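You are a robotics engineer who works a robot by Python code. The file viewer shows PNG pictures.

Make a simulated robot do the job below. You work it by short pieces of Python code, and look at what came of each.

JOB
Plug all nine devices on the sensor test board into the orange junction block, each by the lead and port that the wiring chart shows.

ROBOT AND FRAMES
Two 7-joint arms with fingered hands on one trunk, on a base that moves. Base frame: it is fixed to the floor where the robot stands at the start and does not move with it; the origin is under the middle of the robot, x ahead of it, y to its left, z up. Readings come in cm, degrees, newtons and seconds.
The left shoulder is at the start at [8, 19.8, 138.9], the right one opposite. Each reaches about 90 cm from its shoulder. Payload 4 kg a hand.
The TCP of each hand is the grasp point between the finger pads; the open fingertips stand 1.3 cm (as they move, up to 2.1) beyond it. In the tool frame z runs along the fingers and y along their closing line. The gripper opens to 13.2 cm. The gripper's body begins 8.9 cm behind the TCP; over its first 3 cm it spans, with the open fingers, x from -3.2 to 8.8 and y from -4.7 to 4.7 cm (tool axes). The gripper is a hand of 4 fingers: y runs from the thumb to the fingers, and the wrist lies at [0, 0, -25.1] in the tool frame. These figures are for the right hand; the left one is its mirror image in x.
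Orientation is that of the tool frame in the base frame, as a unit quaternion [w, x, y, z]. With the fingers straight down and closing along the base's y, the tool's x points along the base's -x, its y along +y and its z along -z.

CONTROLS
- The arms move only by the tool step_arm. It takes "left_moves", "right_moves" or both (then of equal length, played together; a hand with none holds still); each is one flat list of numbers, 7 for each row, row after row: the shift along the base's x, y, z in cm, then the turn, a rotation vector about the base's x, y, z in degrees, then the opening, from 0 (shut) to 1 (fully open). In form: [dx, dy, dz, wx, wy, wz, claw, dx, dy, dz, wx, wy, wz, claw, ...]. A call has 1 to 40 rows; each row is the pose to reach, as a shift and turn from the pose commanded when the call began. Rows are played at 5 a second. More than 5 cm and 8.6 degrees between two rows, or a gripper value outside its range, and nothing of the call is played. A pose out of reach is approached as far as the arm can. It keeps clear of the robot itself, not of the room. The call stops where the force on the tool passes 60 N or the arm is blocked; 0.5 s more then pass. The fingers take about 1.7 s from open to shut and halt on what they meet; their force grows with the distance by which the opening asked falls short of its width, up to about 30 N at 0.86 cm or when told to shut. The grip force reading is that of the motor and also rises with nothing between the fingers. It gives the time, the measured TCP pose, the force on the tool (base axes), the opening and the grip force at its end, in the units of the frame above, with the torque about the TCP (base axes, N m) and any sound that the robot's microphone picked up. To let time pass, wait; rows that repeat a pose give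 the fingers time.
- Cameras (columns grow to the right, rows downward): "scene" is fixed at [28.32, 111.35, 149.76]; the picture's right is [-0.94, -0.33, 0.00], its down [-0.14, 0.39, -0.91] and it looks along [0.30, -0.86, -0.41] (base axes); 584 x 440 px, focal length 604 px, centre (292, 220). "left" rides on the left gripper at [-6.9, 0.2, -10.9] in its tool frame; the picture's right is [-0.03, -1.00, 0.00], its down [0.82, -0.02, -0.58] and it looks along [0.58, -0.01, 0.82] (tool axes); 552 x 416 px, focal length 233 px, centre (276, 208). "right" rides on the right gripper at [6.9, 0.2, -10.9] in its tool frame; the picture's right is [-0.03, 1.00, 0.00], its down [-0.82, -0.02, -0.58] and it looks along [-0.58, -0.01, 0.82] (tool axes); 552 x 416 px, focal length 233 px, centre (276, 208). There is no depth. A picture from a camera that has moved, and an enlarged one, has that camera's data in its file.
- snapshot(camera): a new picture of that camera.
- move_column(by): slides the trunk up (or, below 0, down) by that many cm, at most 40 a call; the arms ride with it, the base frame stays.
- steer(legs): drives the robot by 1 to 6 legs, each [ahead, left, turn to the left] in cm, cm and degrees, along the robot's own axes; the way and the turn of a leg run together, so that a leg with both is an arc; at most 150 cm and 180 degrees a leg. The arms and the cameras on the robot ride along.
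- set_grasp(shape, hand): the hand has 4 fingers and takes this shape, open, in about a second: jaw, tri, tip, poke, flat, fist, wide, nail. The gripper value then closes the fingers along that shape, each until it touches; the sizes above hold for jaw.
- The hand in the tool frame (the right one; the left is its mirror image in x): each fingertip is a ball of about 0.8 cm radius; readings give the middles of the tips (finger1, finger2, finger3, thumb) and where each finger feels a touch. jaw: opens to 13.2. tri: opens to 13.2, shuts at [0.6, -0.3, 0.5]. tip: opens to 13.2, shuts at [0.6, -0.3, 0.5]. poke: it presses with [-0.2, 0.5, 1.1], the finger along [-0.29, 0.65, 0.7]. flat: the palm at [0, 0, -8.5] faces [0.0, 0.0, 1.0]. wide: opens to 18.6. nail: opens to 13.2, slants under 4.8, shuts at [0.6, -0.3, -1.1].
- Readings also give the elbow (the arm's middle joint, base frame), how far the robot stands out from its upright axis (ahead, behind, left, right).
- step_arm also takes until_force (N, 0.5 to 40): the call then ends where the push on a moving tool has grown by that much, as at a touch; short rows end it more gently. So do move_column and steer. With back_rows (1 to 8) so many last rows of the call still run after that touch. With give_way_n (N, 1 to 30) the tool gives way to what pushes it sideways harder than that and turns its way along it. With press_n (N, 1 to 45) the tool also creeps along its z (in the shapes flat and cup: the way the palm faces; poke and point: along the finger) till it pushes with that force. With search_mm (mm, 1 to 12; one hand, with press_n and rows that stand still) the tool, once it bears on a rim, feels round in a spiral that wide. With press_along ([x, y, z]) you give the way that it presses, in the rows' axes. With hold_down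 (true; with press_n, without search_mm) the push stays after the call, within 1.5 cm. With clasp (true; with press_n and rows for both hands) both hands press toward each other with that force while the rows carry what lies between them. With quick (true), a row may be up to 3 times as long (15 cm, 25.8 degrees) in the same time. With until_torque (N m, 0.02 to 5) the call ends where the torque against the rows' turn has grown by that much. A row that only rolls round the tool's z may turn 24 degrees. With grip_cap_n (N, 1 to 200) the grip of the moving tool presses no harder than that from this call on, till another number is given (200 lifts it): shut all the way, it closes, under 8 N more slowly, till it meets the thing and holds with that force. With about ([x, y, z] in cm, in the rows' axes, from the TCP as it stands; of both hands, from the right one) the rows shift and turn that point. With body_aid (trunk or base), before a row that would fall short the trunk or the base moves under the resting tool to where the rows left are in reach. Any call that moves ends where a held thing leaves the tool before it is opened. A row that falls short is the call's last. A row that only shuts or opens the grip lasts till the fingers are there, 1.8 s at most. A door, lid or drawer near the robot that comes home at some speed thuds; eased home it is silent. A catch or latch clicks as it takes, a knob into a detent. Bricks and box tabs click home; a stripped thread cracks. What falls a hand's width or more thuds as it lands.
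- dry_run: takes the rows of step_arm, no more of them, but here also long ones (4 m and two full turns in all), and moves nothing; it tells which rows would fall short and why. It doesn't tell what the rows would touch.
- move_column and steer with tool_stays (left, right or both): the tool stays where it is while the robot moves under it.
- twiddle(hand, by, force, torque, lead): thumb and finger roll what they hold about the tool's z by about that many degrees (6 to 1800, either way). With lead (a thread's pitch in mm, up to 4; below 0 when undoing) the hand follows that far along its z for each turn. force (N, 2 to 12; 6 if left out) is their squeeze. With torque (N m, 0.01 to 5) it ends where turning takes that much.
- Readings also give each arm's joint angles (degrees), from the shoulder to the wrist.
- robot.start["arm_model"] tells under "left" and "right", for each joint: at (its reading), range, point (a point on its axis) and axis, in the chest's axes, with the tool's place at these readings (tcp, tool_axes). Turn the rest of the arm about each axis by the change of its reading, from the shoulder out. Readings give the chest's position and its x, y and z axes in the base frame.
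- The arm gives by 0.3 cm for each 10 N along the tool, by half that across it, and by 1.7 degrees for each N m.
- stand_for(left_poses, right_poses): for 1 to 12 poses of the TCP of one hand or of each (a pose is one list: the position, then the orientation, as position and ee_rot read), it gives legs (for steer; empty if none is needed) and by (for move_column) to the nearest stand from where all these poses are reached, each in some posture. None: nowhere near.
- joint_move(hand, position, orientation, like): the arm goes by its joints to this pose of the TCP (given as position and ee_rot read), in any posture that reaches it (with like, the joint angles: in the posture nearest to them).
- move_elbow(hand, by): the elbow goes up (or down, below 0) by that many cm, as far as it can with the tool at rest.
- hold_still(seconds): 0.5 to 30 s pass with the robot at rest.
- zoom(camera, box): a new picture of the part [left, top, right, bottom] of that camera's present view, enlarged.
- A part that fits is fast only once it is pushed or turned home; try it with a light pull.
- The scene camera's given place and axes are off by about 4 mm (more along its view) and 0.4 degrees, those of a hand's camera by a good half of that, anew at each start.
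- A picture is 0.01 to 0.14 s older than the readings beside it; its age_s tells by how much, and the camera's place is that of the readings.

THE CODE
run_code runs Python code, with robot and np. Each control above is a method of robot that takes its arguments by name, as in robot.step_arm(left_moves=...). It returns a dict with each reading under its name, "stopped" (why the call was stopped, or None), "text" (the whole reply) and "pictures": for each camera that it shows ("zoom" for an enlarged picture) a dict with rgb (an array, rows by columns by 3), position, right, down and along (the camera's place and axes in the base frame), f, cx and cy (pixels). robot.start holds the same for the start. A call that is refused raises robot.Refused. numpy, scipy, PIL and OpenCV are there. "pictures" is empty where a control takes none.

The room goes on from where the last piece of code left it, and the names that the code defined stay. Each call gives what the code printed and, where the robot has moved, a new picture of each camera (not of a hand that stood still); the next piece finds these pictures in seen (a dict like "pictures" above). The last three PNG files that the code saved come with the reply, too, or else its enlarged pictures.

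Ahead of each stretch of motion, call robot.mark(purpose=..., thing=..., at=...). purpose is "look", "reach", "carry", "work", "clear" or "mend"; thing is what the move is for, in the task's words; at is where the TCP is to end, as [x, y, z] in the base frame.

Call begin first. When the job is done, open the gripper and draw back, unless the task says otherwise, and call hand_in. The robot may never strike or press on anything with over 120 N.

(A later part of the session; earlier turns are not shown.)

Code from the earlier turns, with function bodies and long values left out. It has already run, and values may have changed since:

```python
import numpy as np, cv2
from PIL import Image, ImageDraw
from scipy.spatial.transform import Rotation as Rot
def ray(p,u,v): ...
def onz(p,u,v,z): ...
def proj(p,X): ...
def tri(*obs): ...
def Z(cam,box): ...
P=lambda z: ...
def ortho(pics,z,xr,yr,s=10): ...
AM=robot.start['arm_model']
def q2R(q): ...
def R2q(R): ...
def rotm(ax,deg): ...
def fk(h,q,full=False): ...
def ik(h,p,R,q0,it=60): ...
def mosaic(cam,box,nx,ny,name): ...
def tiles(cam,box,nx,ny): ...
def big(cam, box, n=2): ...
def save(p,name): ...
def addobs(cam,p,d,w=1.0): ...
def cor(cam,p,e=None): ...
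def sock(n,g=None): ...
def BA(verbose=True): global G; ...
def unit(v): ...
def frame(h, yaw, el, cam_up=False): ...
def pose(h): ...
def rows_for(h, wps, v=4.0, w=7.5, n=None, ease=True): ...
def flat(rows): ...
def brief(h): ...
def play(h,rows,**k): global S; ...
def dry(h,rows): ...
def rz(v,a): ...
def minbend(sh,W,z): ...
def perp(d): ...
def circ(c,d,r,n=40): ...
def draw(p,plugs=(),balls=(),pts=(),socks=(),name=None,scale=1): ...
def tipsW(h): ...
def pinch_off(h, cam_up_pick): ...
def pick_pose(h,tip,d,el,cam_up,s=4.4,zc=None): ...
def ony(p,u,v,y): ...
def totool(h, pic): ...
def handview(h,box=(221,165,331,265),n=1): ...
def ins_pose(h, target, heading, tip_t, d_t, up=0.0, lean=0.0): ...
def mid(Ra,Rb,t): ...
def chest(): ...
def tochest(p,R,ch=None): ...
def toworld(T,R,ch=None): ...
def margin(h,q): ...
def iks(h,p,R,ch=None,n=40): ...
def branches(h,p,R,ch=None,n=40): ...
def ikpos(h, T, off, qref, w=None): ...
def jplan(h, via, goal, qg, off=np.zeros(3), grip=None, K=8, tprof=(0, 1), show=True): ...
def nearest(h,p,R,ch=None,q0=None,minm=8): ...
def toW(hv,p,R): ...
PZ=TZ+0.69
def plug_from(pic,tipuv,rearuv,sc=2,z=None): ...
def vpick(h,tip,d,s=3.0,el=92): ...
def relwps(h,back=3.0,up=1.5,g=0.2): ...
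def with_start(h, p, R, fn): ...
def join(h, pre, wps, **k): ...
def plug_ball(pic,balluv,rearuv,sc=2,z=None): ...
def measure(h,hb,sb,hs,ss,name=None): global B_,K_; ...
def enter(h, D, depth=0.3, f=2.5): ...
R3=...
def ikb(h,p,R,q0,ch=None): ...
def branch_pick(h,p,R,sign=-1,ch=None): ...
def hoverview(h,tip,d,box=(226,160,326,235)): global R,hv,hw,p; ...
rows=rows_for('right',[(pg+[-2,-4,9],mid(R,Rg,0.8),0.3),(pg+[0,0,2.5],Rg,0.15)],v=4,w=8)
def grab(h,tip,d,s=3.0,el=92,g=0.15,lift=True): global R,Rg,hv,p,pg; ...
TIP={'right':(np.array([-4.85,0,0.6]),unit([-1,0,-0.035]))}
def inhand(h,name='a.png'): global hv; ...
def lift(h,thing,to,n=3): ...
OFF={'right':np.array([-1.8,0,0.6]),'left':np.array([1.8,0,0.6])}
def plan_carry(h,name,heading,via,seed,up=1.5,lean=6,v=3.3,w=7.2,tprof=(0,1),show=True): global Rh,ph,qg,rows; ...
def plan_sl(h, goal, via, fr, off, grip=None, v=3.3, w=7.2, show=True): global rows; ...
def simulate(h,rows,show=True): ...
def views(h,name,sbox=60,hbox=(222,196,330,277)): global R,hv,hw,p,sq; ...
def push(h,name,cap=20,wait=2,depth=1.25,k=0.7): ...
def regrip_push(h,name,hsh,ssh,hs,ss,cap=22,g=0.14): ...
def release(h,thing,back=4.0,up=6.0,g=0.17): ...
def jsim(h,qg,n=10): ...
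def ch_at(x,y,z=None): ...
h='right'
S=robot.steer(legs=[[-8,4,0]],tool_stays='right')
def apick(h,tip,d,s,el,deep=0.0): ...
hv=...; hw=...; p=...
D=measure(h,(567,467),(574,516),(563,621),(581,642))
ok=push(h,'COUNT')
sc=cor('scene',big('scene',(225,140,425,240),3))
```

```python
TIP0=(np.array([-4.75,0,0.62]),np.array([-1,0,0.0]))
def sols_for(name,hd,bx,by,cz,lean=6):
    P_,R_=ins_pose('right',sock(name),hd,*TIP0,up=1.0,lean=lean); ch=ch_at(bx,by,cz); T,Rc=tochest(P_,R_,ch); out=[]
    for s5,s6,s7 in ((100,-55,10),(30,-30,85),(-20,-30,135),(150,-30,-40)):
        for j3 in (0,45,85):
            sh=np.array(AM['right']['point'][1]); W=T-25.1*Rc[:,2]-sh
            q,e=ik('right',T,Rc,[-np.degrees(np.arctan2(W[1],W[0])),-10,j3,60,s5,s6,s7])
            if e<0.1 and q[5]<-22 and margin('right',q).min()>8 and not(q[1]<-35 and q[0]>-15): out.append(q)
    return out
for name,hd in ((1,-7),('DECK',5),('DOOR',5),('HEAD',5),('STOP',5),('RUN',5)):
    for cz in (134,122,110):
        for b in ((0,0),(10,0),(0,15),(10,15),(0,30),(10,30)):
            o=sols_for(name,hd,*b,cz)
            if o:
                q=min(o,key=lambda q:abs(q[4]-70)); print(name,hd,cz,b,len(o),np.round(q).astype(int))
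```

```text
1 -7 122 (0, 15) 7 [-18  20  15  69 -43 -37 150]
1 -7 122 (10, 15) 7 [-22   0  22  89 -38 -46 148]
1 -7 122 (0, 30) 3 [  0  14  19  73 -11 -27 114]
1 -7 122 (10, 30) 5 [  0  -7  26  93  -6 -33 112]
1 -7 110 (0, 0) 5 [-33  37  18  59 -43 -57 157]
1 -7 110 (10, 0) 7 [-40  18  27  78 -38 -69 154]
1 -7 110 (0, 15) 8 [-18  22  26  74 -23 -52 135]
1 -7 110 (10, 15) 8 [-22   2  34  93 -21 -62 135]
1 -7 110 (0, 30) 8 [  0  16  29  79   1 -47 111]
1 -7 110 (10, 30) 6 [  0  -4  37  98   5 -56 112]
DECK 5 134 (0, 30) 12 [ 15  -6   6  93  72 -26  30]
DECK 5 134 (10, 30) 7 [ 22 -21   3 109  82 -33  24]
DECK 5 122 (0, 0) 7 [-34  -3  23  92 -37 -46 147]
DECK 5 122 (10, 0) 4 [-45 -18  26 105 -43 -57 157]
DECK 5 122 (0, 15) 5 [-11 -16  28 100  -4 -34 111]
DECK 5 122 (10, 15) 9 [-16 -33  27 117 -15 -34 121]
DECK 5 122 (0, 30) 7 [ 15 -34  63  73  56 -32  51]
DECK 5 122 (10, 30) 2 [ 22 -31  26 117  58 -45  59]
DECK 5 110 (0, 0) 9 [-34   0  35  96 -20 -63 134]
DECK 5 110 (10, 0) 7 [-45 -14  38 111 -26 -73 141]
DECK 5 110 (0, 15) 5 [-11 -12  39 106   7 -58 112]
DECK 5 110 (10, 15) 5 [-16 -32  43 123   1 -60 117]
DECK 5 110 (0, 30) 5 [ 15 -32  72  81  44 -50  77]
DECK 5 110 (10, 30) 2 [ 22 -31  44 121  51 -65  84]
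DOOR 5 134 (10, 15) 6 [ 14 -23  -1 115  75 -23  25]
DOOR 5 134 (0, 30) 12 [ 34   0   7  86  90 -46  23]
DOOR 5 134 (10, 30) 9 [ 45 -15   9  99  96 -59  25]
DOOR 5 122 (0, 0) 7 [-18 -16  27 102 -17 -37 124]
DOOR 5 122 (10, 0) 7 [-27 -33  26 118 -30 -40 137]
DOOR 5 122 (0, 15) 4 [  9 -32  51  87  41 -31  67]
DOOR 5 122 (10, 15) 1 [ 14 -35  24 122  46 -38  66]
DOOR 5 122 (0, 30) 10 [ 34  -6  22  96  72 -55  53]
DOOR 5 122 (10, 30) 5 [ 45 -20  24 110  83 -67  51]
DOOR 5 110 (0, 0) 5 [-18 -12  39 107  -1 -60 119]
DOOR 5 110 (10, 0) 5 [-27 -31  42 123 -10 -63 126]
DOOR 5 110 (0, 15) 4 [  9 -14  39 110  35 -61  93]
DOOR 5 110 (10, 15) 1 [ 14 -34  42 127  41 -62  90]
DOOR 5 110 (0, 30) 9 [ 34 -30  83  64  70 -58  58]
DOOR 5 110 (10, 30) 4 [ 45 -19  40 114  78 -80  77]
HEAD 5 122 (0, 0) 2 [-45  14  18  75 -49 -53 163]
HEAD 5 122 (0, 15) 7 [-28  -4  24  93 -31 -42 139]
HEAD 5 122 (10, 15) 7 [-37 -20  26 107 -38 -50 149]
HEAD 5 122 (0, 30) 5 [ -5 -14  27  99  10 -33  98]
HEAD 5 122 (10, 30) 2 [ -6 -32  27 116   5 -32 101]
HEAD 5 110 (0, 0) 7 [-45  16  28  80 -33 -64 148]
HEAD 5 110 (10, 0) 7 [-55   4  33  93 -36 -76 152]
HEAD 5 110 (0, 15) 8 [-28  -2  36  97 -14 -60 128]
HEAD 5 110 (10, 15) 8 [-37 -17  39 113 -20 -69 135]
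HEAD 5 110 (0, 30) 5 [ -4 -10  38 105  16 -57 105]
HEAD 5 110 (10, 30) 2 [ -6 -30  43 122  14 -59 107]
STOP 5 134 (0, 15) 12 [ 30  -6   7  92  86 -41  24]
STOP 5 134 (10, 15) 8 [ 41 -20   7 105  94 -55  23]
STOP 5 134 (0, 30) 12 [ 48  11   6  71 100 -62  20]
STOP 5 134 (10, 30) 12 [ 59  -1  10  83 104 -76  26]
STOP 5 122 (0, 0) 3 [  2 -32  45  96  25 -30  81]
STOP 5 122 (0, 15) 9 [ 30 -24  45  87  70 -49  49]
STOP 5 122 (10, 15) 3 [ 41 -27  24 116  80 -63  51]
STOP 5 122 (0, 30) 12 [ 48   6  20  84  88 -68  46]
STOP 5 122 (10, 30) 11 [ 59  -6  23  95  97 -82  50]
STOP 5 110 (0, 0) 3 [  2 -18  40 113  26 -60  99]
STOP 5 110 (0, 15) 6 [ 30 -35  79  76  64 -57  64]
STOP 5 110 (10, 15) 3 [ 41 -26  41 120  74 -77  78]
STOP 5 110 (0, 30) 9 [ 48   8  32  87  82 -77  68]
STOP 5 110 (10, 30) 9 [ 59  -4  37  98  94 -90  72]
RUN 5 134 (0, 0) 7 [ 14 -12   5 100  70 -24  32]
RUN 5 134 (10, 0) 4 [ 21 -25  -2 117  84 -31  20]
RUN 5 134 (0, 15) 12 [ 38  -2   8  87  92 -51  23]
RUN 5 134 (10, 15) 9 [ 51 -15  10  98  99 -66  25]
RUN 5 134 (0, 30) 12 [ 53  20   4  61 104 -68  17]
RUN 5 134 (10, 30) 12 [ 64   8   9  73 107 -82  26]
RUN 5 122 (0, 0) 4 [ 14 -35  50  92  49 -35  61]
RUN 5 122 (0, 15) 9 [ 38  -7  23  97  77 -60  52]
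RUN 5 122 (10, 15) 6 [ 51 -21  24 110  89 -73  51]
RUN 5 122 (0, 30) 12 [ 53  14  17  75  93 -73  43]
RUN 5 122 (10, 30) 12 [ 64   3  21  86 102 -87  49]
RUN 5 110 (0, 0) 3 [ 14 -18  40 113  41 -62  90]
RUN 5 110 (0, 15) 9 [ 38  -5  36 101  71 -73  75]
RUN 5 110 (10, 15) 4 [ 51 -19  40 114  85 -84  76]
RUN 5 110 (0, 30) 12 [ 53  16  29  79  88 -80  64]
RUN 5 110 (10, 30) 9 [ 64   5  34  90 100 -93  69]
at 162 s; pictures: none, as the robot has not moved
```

```python
def hdg(a): return np.array([np.cos(np.radians(a)),np.sin(np.radians(a)),0])
def pick_sols(tip,hd,bx,by,cz,el=93.5):
    P_,R_=vpick('right',np.array([*tip,PZ]),hdg(hd),3.0,el); ch=ch_at(bx,by,cz); T,Rc=tochest(P_+[0,0,2.5],R_,ch); out=[]
    sh=np.array(AM['right']['point'][1]); W=T-25.1*Rc[:,2]-sh
    for s7 in (-120,0,120):
        for j3 in (10,60):
            q,e=ik('right',T,Rc,[-np.degrees(np.arctan2(W[1],W[0])),10,j3,50,30,-110,s7])
            if e<0.1 and q[5]<0 and q[4]<120: out.append(q)
    return out
for cz in (120,114):
    for b in ((3,8),(5,15),(8,20),(10,28)):
        o=pick_sols((51.4,-46.8),150,*b,cz); print(cz,b,'pick',np.round(o[0]).astype(int) if o else None,end=' ')
        for nm,hd in ((1,-22),('NOSE',5),('HEAD',10)):
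            P_,R_=ins_pose('right',sock(nm),hd,*TIP0,up=1.0,lean=9); T,Rc=tochest(P_,R_,ch_at(*b,cz))
            q,e=ik('right',T,Rc,[-25,10,25,80,-35,-45,140]); print(nm,np.round(q).astype(int),'%.1f'%e,end=' ')
        print()
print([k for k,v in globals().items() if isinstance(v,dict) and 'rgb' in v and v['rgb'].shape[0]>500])
import os; print(os.listdir('.'))
```

```text
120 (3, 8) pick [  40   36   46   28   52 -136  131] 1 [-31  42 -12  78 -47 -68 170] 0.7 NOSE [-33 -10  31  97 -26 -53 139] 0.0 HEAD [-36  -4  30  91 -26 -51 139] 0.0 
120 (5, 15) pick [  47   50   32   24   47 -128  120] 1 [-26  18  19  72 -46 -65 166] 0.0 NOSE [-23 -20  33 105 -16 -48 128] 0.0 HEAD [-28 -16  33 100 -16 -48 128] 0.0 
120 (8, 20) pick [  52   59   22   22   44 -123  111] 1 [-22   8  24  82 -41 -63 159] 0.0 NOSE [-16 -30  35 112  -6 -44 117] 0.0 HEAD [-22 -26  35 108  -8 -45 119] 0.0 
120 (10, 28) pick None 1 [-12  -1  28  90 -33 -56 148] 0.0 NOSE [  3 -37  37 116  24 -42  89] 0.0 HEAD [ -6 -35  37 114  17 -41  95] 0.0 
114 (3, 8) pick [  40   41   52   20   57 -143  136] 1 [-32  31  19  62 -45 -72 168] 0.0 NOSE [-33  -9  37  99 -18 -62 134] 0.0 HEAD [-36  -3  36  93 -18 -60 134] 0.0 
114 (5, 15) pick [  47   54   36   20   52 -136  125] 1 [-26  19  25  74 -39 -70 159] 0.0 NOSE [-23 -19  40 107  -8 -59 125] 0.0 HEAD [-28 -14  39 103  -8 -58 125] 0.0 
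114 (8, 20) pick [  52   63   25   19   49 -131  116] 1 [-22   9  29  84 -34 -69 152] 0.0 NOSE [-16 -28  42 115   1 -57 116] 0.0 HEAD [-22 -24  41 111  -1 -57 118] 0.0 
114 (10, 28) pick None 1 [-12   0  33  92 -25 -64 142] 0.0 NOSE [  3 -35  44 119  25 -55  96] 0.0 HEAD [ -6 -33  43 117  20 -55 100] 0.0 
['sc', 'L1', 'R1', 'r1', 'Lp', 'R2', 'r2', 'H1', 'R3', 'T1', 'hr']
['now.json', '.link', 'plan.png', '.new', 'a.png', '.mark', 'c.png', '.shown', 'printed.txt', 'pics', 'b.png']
at 162 s; pictures: none, as the robot has not moved
```

```python
for k in ['L1','R1','r1','Lp','R2','r2','H1','R3','T1']:
    v=globals()[k]; print(k,v['rgb'].shape,np.round(v['position'],1),np.round(v['along'],2),round(v['f']), np.round(proj(v,[65,-58,86])))
ims=[ortho([globals()[k]],86.3,(44,94),(-74,-34),s=11) for k in ('R1','R2','R3','H1','T1')]
W=sum(i.width for i in ims[:3]); I=Image.new('RGB',(W,ims[0].height*2))
for n,i in enumerate(ims): I.paste(i,((n%3)*i.width,(n//3)*i.height))
I.save('a.png')
```

```text
L1 (1248, 1656, 3) [ 80.5  -5.8 109.5] [-0.58 -0.01 -0.81] 698 [2088.  625.]
R1 (1248, 1656, 3) [ 53.2 -35.3 109.4] [ 0.57 -0.02 -0.82] 698 [235. 537.]
r1 (1248, 1656, 3) [ 53.1 -35.1 109.4] [ 0.57 -0.01 -0.82] 698 [227. 539.]
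Lp (832, 1104, 3) [82.9 41.  98.4] [-0.86 -0.34 -0.39] 466 [1300.  503.]
R2 (1248, 1656, 3) [ 60.2 -32.1 109.6] [ 0.57 -0.02 -0.82] 698 [ 30. 344.]
r2 (1248, 1656, 3) [ 60.1 -32.  109.5] [ 0.58 -0.01 -0.82] 698 [ 18. 344.]
H1 (880, 1168, 3) [ 28.2 110.8 149.3] [ 0.3  -0.86 -0.4 ] 3362 [823. 404.]
R3 (1248, 1656, 3) [ 53.8 -57.5 115.1] [ 0.58 -0.01 -0.81] 969 [817. 616.]
T1 (832, 1104, 3) [ 67.7 -23.3 111.8] [-0.04 -0.12 -0.99] 969 [ 575. 1689.]
at 162 s; pictures: a.png
```

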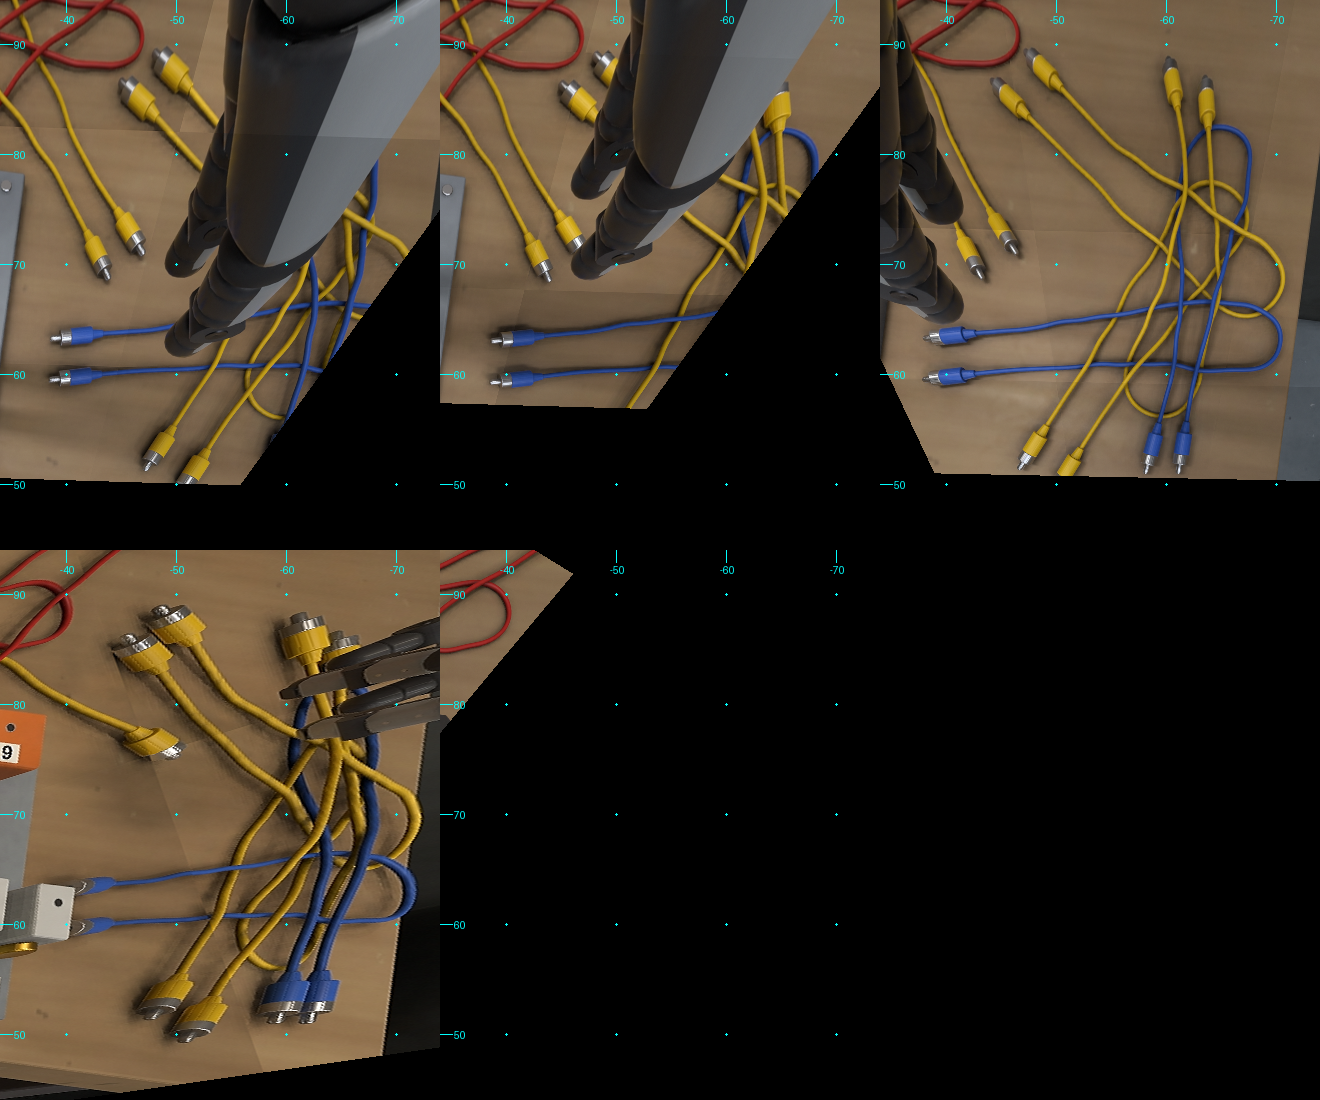

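```python
ortho([R3],86.3,(50,90),(-73,-42),s=32).save('a.png')
```

```text
at 162 s; pictures: a.png
```

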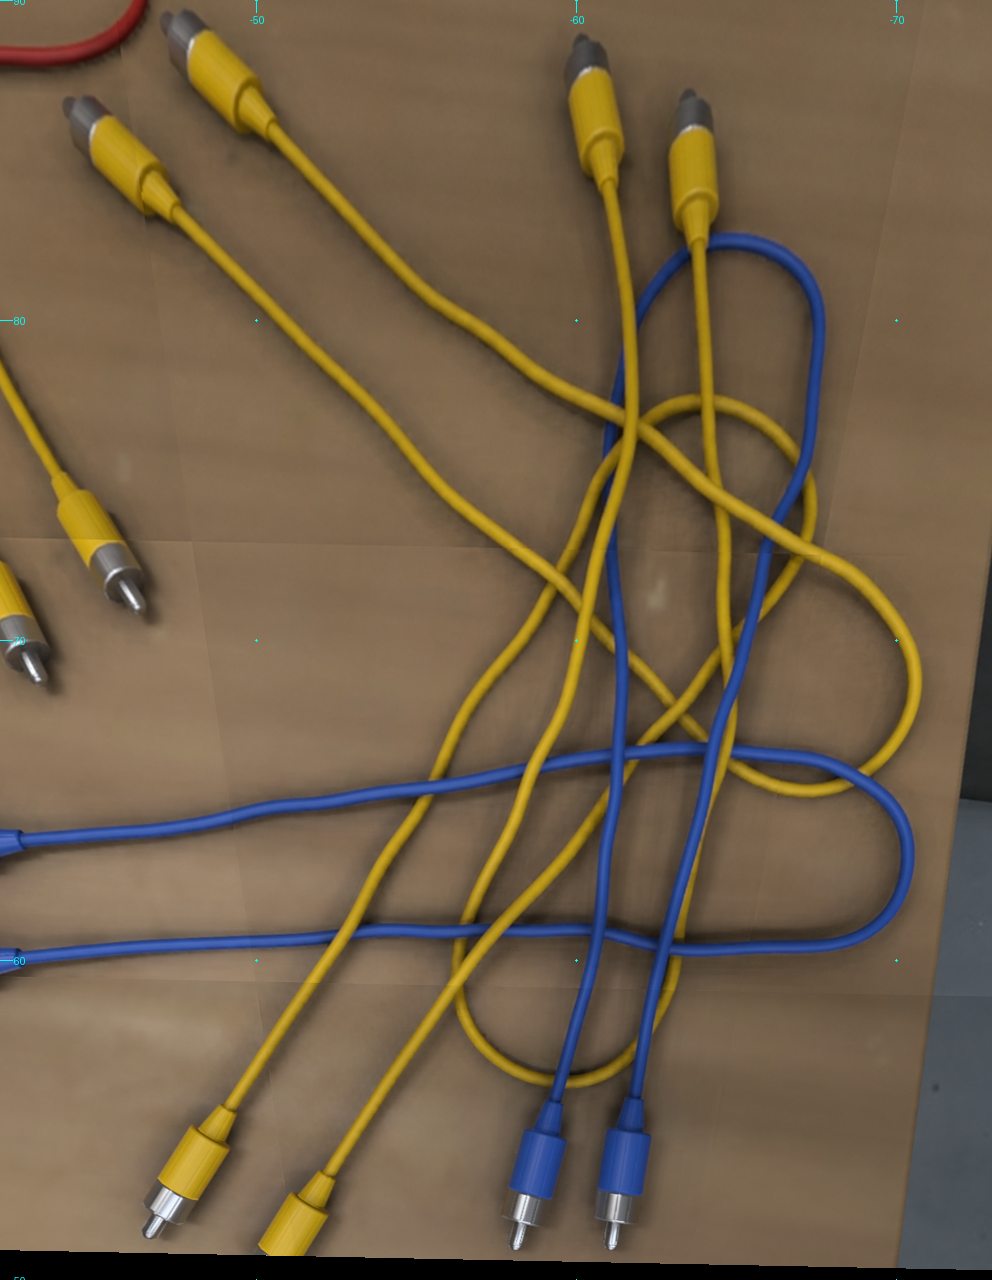

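```python
def seg_pts(a,b,n=8): return [a+(b-a)*t for t in np.linspace(0,1,n)]
def top_at(x,y):
    # height of what stands on the table (rough)
    e=np.array([x,y])-sock('DOOR')[:2]; u=e@hdg(-7.4)[:2]; v=e@hdg(82.6)[:2]
    if u<-13 or v<-66: return 0
    if -4.5<u<2.5 and abs(v)<25: return 94.2
    if 9<u<16 and abs(v)<21: return 94.2
    return 87.5
def simulate(h,rows,show=True):
    p,R=pose(h); q=np.array(S[h+'_joint angles'],float); c_,C=chest(); ok=True
    for i,r_ in enumerate(rows):
        pi=p+r_[:3]; Ri=Rot.from_rotvec(np.radians(r_[3:6])).as_matrix()@R
        qn,e=ik(h,*tochest(pi,Ri),q); dq=np.abs(qn-q).max(); q=qn
        _,_,pts,_=fk(h,q,True); W=pi-25.1*Ri[:,2]; fl=''; El=C@pts[3]+c_
        cl=min(X[2]-5-max(top_at(X[0]+a,X[1]+b) for a,b in((0,0),(4,0),(0,4),(0,-4),(-4,0))) for X in seg_pts(El,W))
        if q[1]<-38 and q[0]>-12: fl+=' FOLD'
        if e>0.3: fl+=' SHORT'
        if dq>25: fl+=' JUMP'
        if cl<0: fl+=' low%.1f'%cl
        if margin(h,q)[4:].min()<6: fl+=' LIM'
        if fl and show is not None or show and (i%3==2 or i==len(rows)-1): print(i+1,np.round(pi,1),'wrist',np.round(W),'elb',np.round(El),np.round(q).astype(int),fl)
        if 'FOLD' in fl or 'JUMP' in fl: ok=False
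    return ok
tip=np.array([49.5,-50.0,PZ]); d=hdg(147)
pg,Rg=vpick(h,tip,d,3.0,93.5); print(pg)
ok=plan_sl(h,(pg+[0,0,16.8],Rg),[[65,-15,102],[64,-33,103]],[0.2,0.6],OFF[h],grip=0.15,v=4.2,w=7.5)
```

```text
[ 53.5  -52.6   87.52]
3 [ 64.6 -12.1 103.2] wrist [ 44. -25. 111.] elb [ 15. -13. 109.] [ 21 -29  65  64  82 -69  49] 
6 [ 65.2 -22.  104.2] wrist [ 46. -30. 118.] elb [ 19. -16. 112.] [ 28 -23  76  55  67 -83  77] 
9 [ 65.1 -31.6 104.5] wrist [ 50. -35. 124.] elb [ 24. -20. 116.] [ 32  -6  78  38  57 -98  98] 
12 [ 62.3 -41.6 104.5] wrist [ 53. -42. 128.] elb [ 29. -24. 122.] [  36   17   71   20   50 -111  112] 
15 [ 54.7 -51.2 104.4] wrist [ 52. -50. 129.] elb [ 30. -30. 126.] [  43   36   59    8   44 -121  120] 
16 [ 53.5 -52.6 104.3] wrist [ 52. -52. 129.] elb [ 30. -30. 127.] [  44   39   56    6   42 -121  121] 
16 rows: every row is in reach
right fingertips at the last pose, as now bent (base frame): [[54.0, -55.3, 104.0], [50.9, -53.4, 103.7], [53.2, -49.9, 103.8], [56.3, -51.9, 103.9]]
at 162 s; pictures: scene
```

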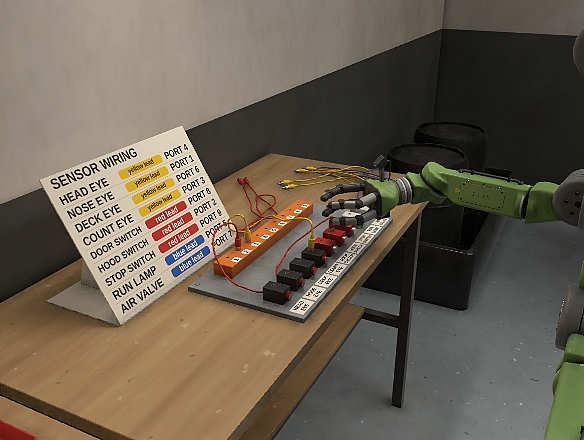

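```python
robot.mark(purpose='reach',thing='plug of a yellow lead',at=list(map(float,pg)))
play(h,rows)
p,R=pose(h); ov=toW(totool(h,big(h,(0,0,552,416),2)),p,R); save(ov,'b.png')
S=robot.move_column(by=-14); brief(h)
hoverview(h,tip,d)
```

```text
right t 166.6 stopped None p [ 53.77 -52.52 104.28] z [ 0.06 -0.03 -1.  ] F [0.4, -1.2, 0.0] gap 1.92 grip 0.2 q [44.1, 37.1, 59.2, 5.5, 42.7, -121.3, 120.3] chest [3.56, 8.0, 134.62]
    right joints allow a turn about the tool's z of: [50.0, -320.0]
    stops so far: 3
right t 168.7 stopped None p [ 53.62 -52.6   90.43] z [ 0.06 -0.03 -1.  ] F [0.5, -0.4, -0.7] gap 1.92 grip 0.0 q [44.1, 37.3, 58.9, 5.7, 42.8, -121.4, 120.3] chest [3.59, 8.02, 120.72]
    stops so far: 3
at 169 s; pictures: scene, right, left, b.png, a.png
```

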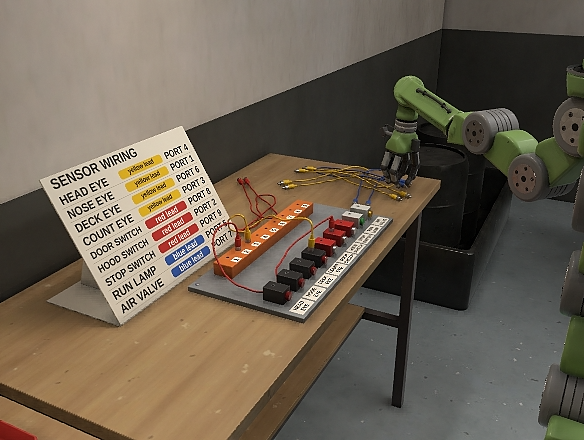

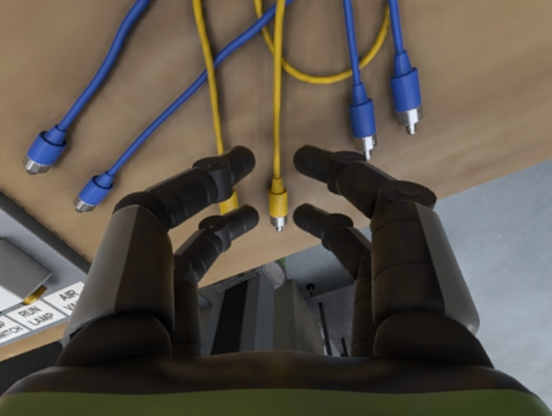

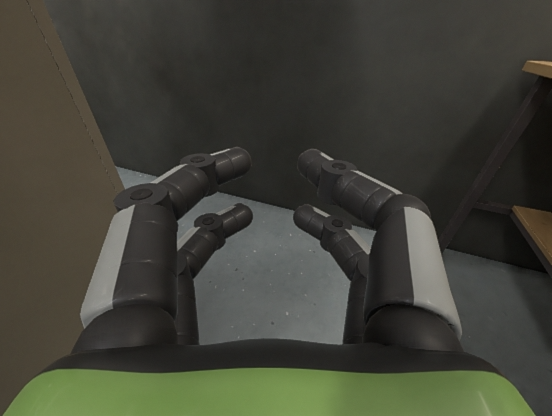

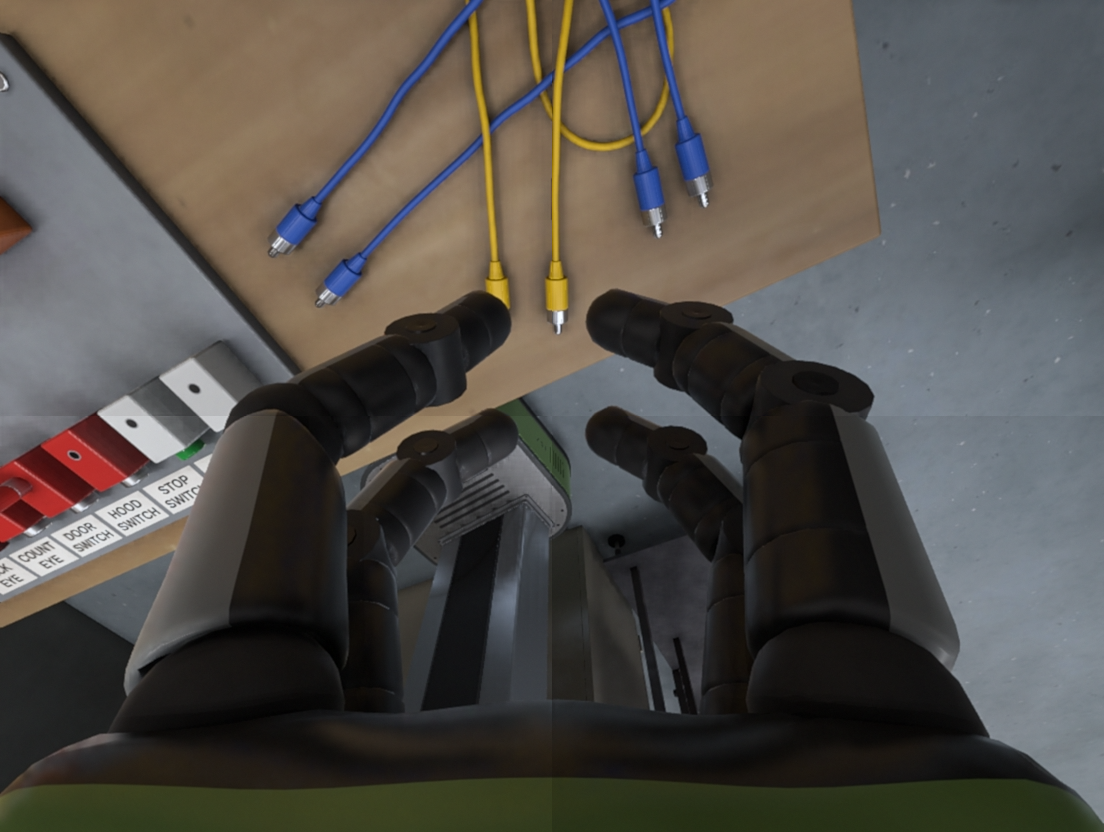

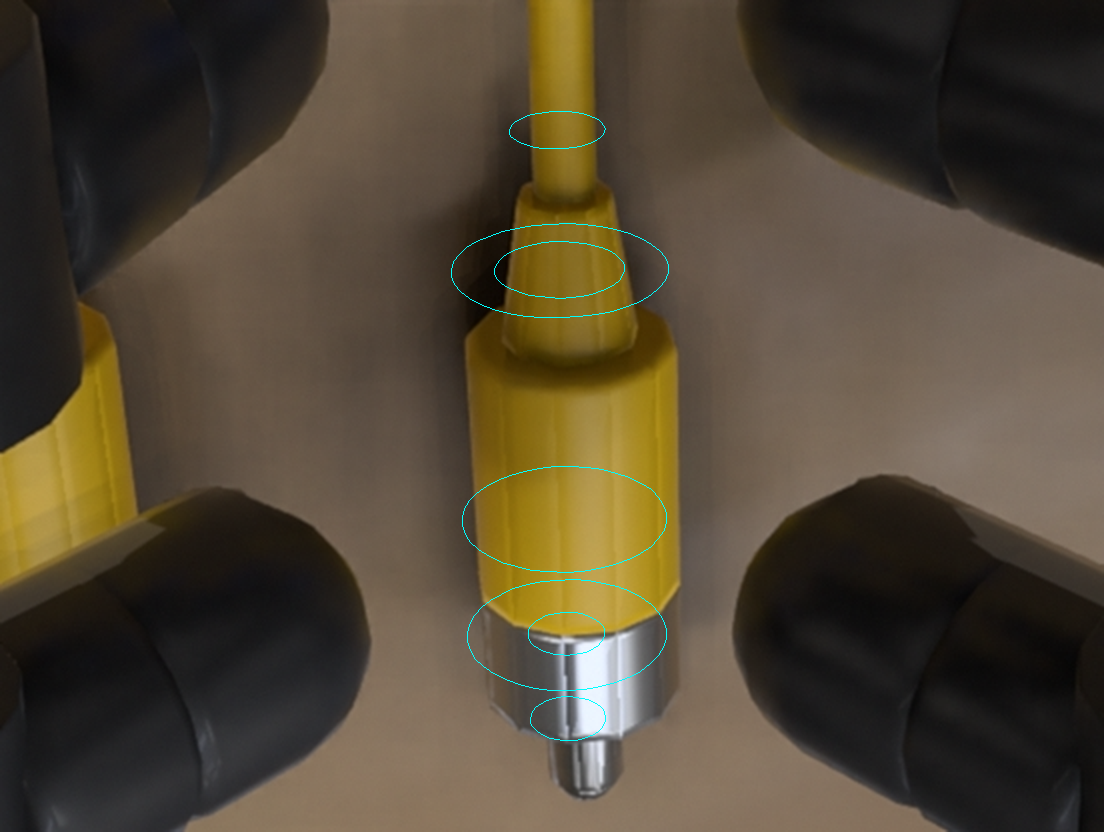

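```python
tip,d=plug_ball(hw,(586,762),(565,199))
def grab(h,tip,d,s=3.0,el=93.5,g=0.15,cap=4,press=20):
    global hv,p,R,pg,Rg
    pg,Rg=vpick(h,tip,d,s,el)
    play(h,rows_for(h,[(pg+[0,0,1.3],Rg,g),(pg+[0,0,0.25],Rg,g)],v=0.9,ease=False))
    if abs(S[h+'_ft_force'][2])>4: print('!! early contact'); return False
    play(h,[[0,0,0,0,0,0,g]]*3+[[0,0,0,0,0,0,0.0]]*6,press_n=3,grip_cap_n=cap); print('at',pose(h)[0]-pg,S[h+'_fingertips'])
    if pose(h)[0][2]-pg[2]>0.3: print('!! stands high'); return False
    inhand(h,'b.png')
    play(h,[[0,0,0,0,0,0,0.0]]*3,press_n=press); print('at',pose(h)[0]-pg,S[h+'_fingertips'])
    return True
TIP[h]=(np.array([-4.8,0,0.55]),unit(np.array([-1,0,-0.06])))
ok=grab(h,tip,d)
if ok: lift(h,'yellow lead to port 1',1)
```

```text
len 4.70 tip [ 49.07 -49.87  86.67] heading 148.1
right t 170.0 stopped None p [ 53.22 -52.34  87.65] z [ 0.05 -0.03 -1.  ] F [-1.2, 0.2, 0.4] gap 1.92 grip 0.0 q [44.1, 33.4, 55.5, 14.4, 43.9, -123.9, 121.2] chest [3.57, 7.99, 120.21]
    right joints allow a turn about the tool's z of: [50.0, -310.0]
    stops so far: 3
right t 172.6 stopped None p [ 53.2  -52.26  87.62] z [ 0.05 -0.04 -1.  ] F [-0.2, -1.3, 3.9] gap 0.01 grip 4.1 q [44.1, 33.4, 55.2, 14.4, 43.6, -123.6, 121.0] chest [3.52, 8.03, 120.22]
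    right_touch: [[1.34, 0.61, 1.58], [-1.93, 0.95, 0.92], [-1.93, -0.68, 0.72], -]
    right joints allow a turn about the tool's z of: [50.0, -310.0]
    stops so far: 3
at [0.09 0.14 0.1 ] [[1.83, 0.93, 0.71], [-1.8, 1.19, 0.49], [-1.78, -1.18, 0.51], [1.89, -0.28, 0.73]]
right t 174.1 stopped None p [ 53.2  -52.28  87.58] z [ 0.05 -0.04 -1.  ] F [-3.6, 1.0, 17.8] gap 0.01 grip 4.2 q [44.0, 34.0, 54.1, 14.4, 42.9, -122.8, 120.6] chest [3.31, 8.33, 120.16]
    right_touch: [[1.42, 0.81, 1.6], [-2.07, 0.98, 1.15], [-2.15, -0.95, 1.11], -]
    right joints allow a turn about the tool's z of: [50.0, -310.0]
    stops so far: 3
at [0.09 0.12 0.06] [[1.76, 0.8, 0.73], [-1.8, 1.19, 0.49], [-1.78, -1.18, 0.51], [1.89, -0.28, 0.73]]
right t 175.2 stopped None p [ 53.24 -52.34  89.11] z [ 0.05 -0.03 -1.  ] F [0.6, 0.6, 0.5] gap 0.01 grip 4.0 q [44.1, 34.7, 55.0, 15.7, 46.0, -127.4, 123.4] chest [3.49, 7.98, 119.88]
    right_touch: [-, [-1.8, 0.73, 0.72], [-1.93, -0.66, 0.72], -]
    right joints allow a turn about the tool's z of: [50.0, -320.0]
    stops so far: 3
at 175 s; pictures: scene, right, b.png, a.png
```

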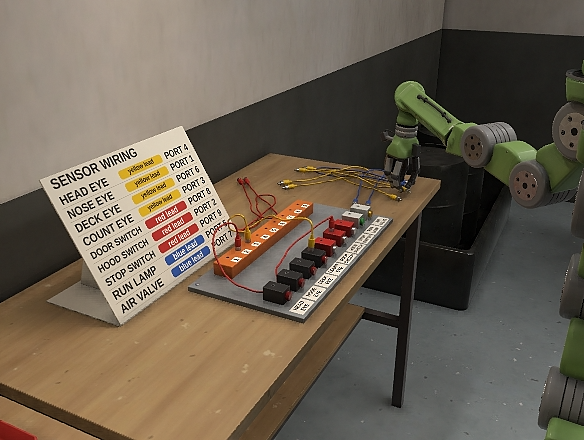

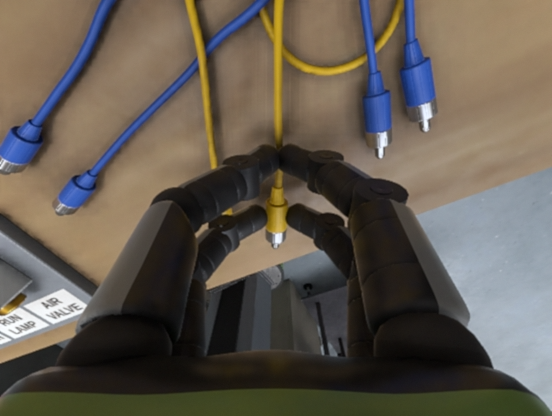

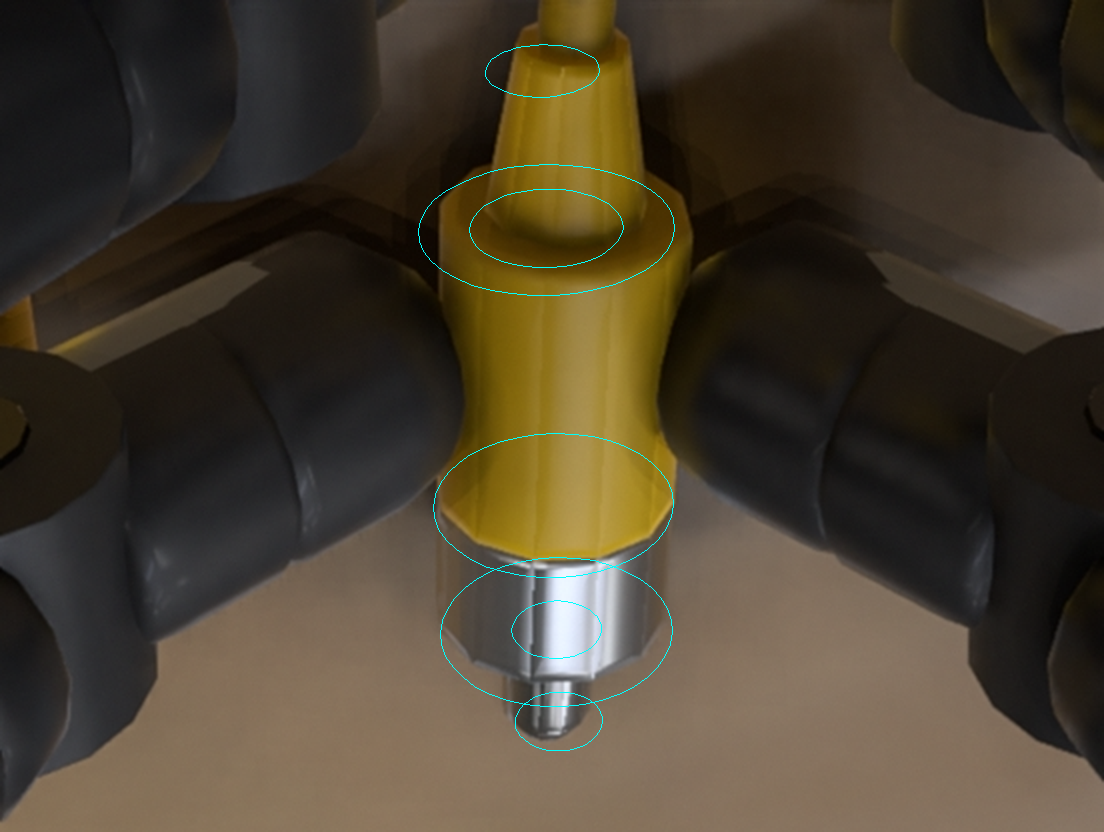

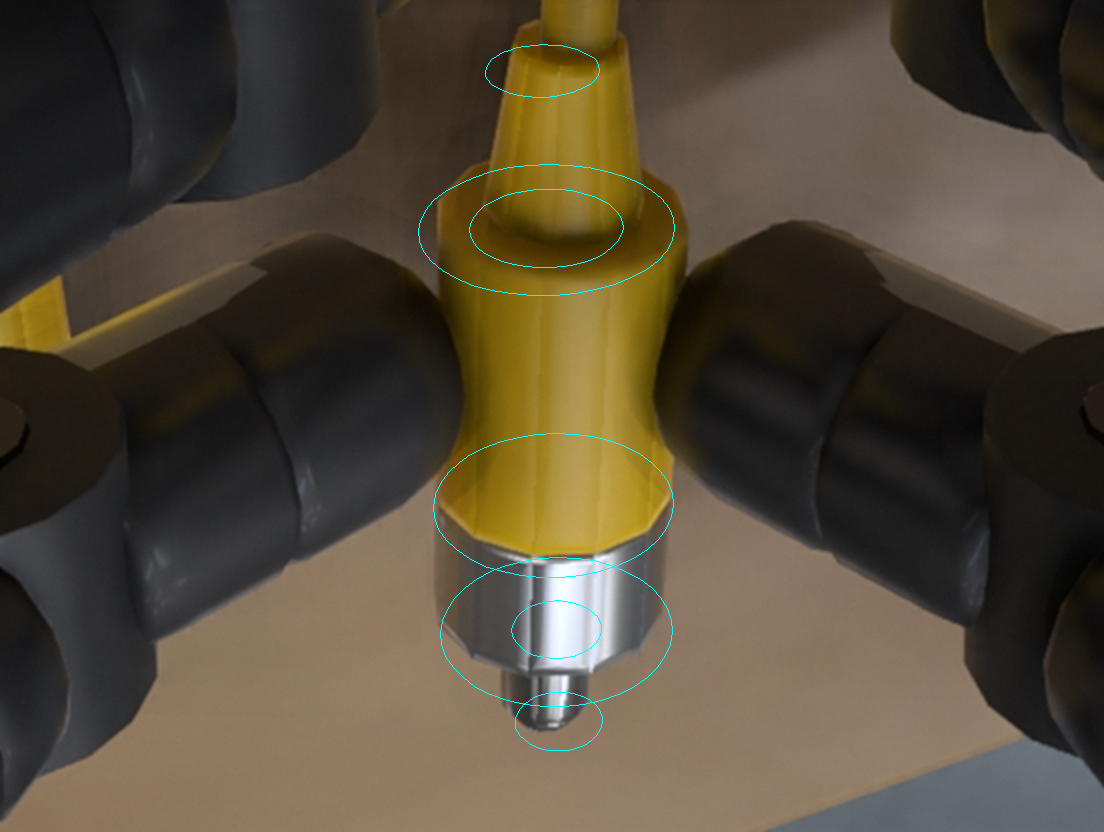

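```python
p,R=pose(h); R1_=frame(h,12,15,True)
ok=plan_sl(h,(np.array([61.5,-44,101.]),R1_),[[53.0,-51.0,92.5]],[0.3],OFF[h],v=3.0,w=7.5)
if ok:
    play(h,rows)
    S=robot.steer(legs=[[6,18,0]]); brief(h); inhand(h,'b.png')
    sc=cor('scene',big('scene',(270,130,430,250),2)); save(sc,'a.png')
```

```text
3 [ 53.8 -52.   92.3] wrist [ 46. -51. 116.] elb [ 27. -29. 107.] [  48   22   66   26   54 -124  113] 
6 [ 55.2 -50.7  95.7] wrist [ 40. -50. 116.] elb [ 23. -27. 104.] [  53    9   71   39   65 -114   98] 
9 [ 57.7 -48.1  98.6] wrist [ 37. -50. 113.] elb [ 21. -26. 101.] [  55    2   69   48   78 -103   80] 
12 [ 61.  -44.6 100.8] wrist [ 37. -49. 108.] elb [ 21. -25.  99.] [ 55   0  62  53  91 -92  60] 
13 [ 61.5 -44.  101. ] wrist [ 38. -49. 107.] elb [ 21. -25.  98.] [ 54   0  61  53  93 -90  57] 
13 rows: every row is in reach
right fingertips at the last pose, as now bent (base frame): [[62.8, -44.6, 102.5], [61.7, -45.3, 99.1], [61.2, -42.8, 99.1], [62.5, -43.4, 102.6]]
right t 178.9 stopped None p [ 61.46 -44.07 101.02] z [ 0.95  0.2  -0.26] F [-0.3, -0.2, -0.9] gap 0.01 grip 4.2 q [54.4, -0.6, 62.1, 52.8, 92.8, -90.6, 57.0] chest [3.39, 7.98, 119.92]
    right_touch: [-, [-1.84, 0.72, 0.72], [-1.87, -0.58, 0.68], -]
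    right joints allow a turn about the tool's z of: [130.0, -240.0]
    stops so far: 3
right t 181.0 stopped None p [ 67.35 -25.83 101.01] z [ 0.94  0.2  -0.26] F [0.3, 0.1, -1.4] gap 0.01 grip 4.1 q [54.4, -0.7, 62.2, 52.8, 92.8, -90.6, 57.2] chest [9.63, 26.27, 119.91]
    right_touch: [-, [-1.78, 0.75, 0.66], [-1.93, -0.62, 0.65], -]
    stops so far: 3
at 182 s; pictures: scene, right, left, b.png, a.png
```

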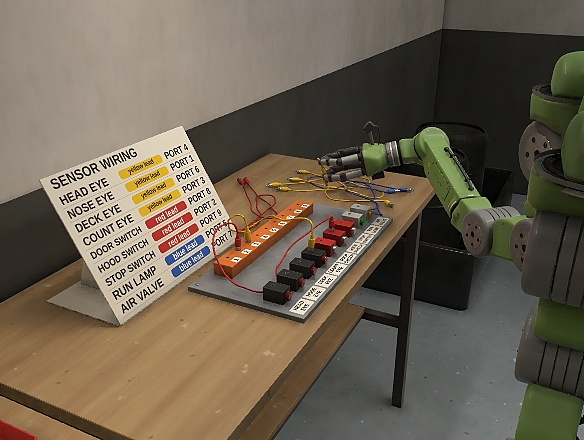

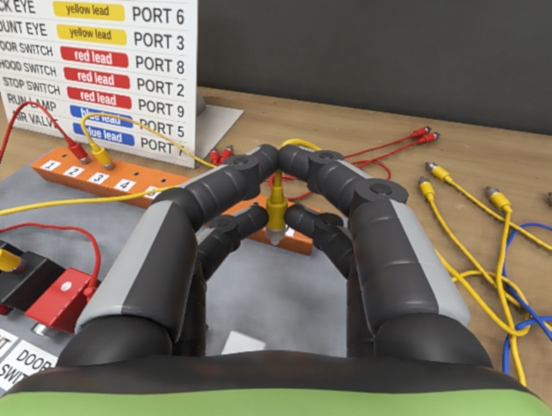

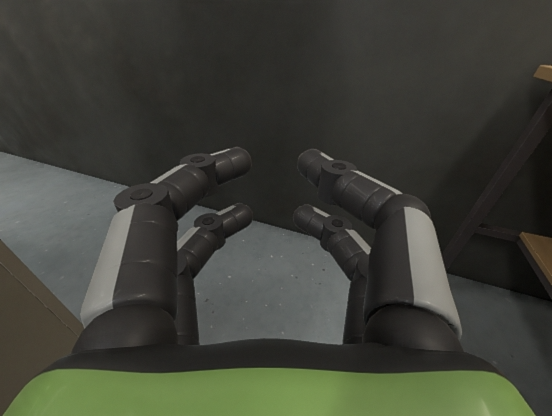

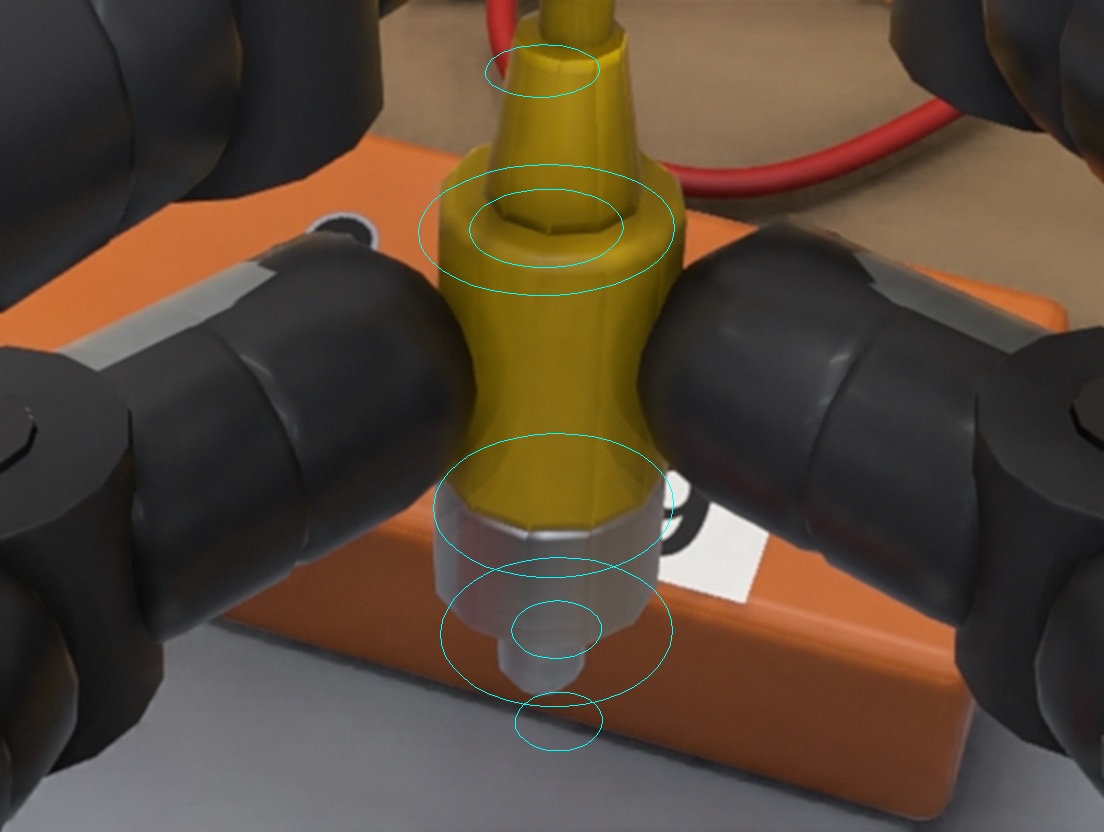

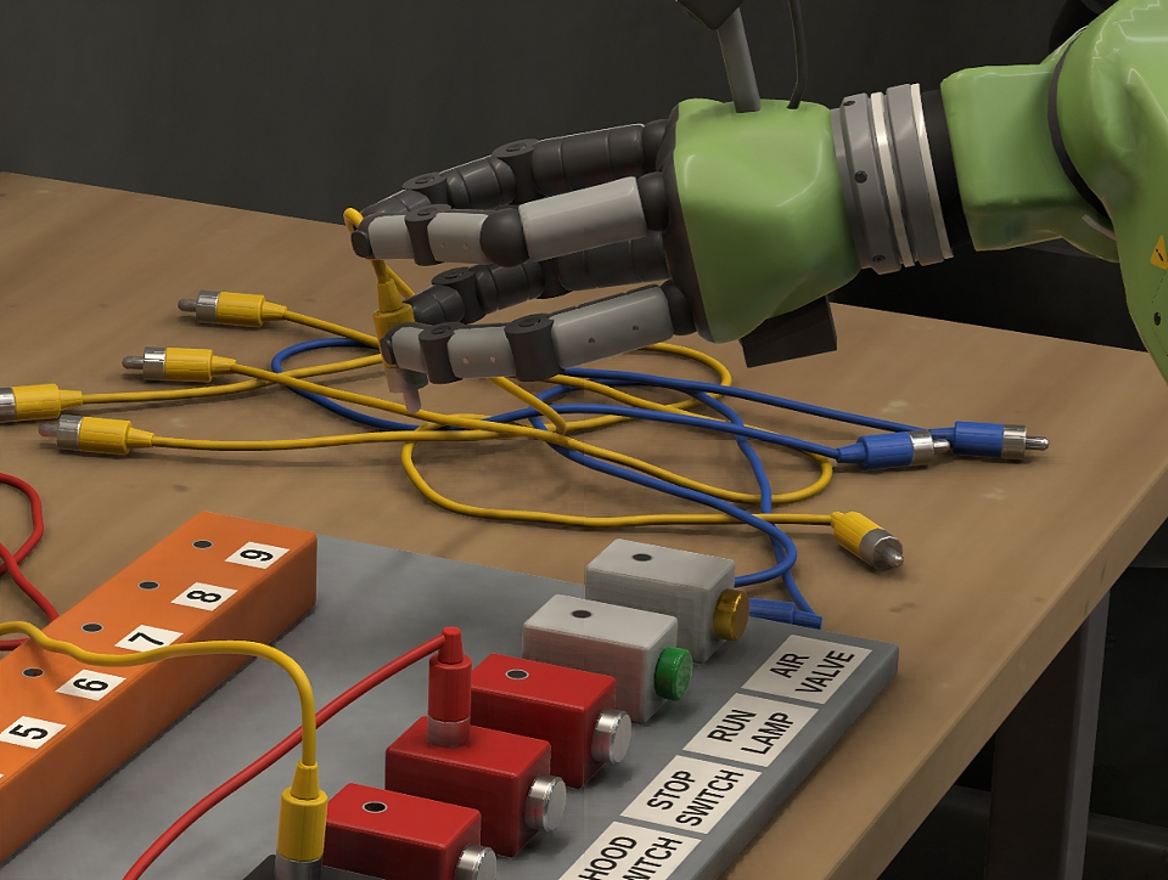

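```python
dd=hdg(130); Rg=frame(h,130,93.5,False); c_=np.array([66,-30.5,87.2+0.9]); pg=c_-Rg@pinch_off(h,True)
p,R=pose(h); wps=[]
for x,f_ in (([66.5,-28,94.5],0.4),([66,-30,90.8],0.85)):
    Rw=mid(R,Rg,f_); wps.append((np.array(x)-Rw@OFF[h],Rw,0))
wps.append((pg+[0,0,0.6],Rg,0))
rows=rows_for(h,wps,v=4,w=8.2,ease=False)
robot.mark(purpose='mend',thing='slipping plug of the yellow lead',at=list(map(float,pg)))
play(h,rows,grip_cap_n=2.5); inhand(h,'b.png')
if not S['stopped'] and np.linalg.norm(pose(h)[0]-pg)<1.2:
    play(h,[[0,0,0,0,0,0,0]]*4,press_n=8); print(pose(h)[0]-pg,S[h+'_fingertips']); inhand(h,'a.png')
print(os.getcwd())
```

```text
right t 184.9 stopped None p [ 67.15 -31.78  89.35] z [ 0.04 -0.05 -1.  ] F [-0.5, 0.3, 1.9] gap 0.01 grip 2.2 q [36.9, 55.1, 34.7, 8.9, 38.5, -117.4, 141.9] chest [9.65, 26.19, 119.5]
    right_touch: [-, [-1.78, 0.46, 0.95], [-2.03, -0.53, 0.92], -]
    right joints allow a turn about the tool's z of: [30.0, -320.0]
    stops so far: 3
right t 186.6 stopped None p [ 67.09 -31.94  89.37] z [ 0.04 -0.05 -1.  ] F [0.3, -0.7, 7.1] gap 0.01 grip 1.9 q [36.9, 54.8, 34.9, 9.0, 38.4, -117.1, 141.8] chest [9.64, 26.23, 119.5]
    right_touch: [-, [-1.79, 0.65, 0.85], [-2.03, -0.45, 0.89], -]
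    right joints allow a turn about the tool's z of: [30.0, -320.0]
    stops so far: 3
[-0.05 -0.09  0.66] [[1.78, 0.94, 0.7], [-1.82, 1.05, 0.4], [-1.83, -0.87, 0.43], [1.87, -0.34, 0.58]]
/workdir/runs/start0
at 187 s; pictures: scene, right, b.png, a.png
```

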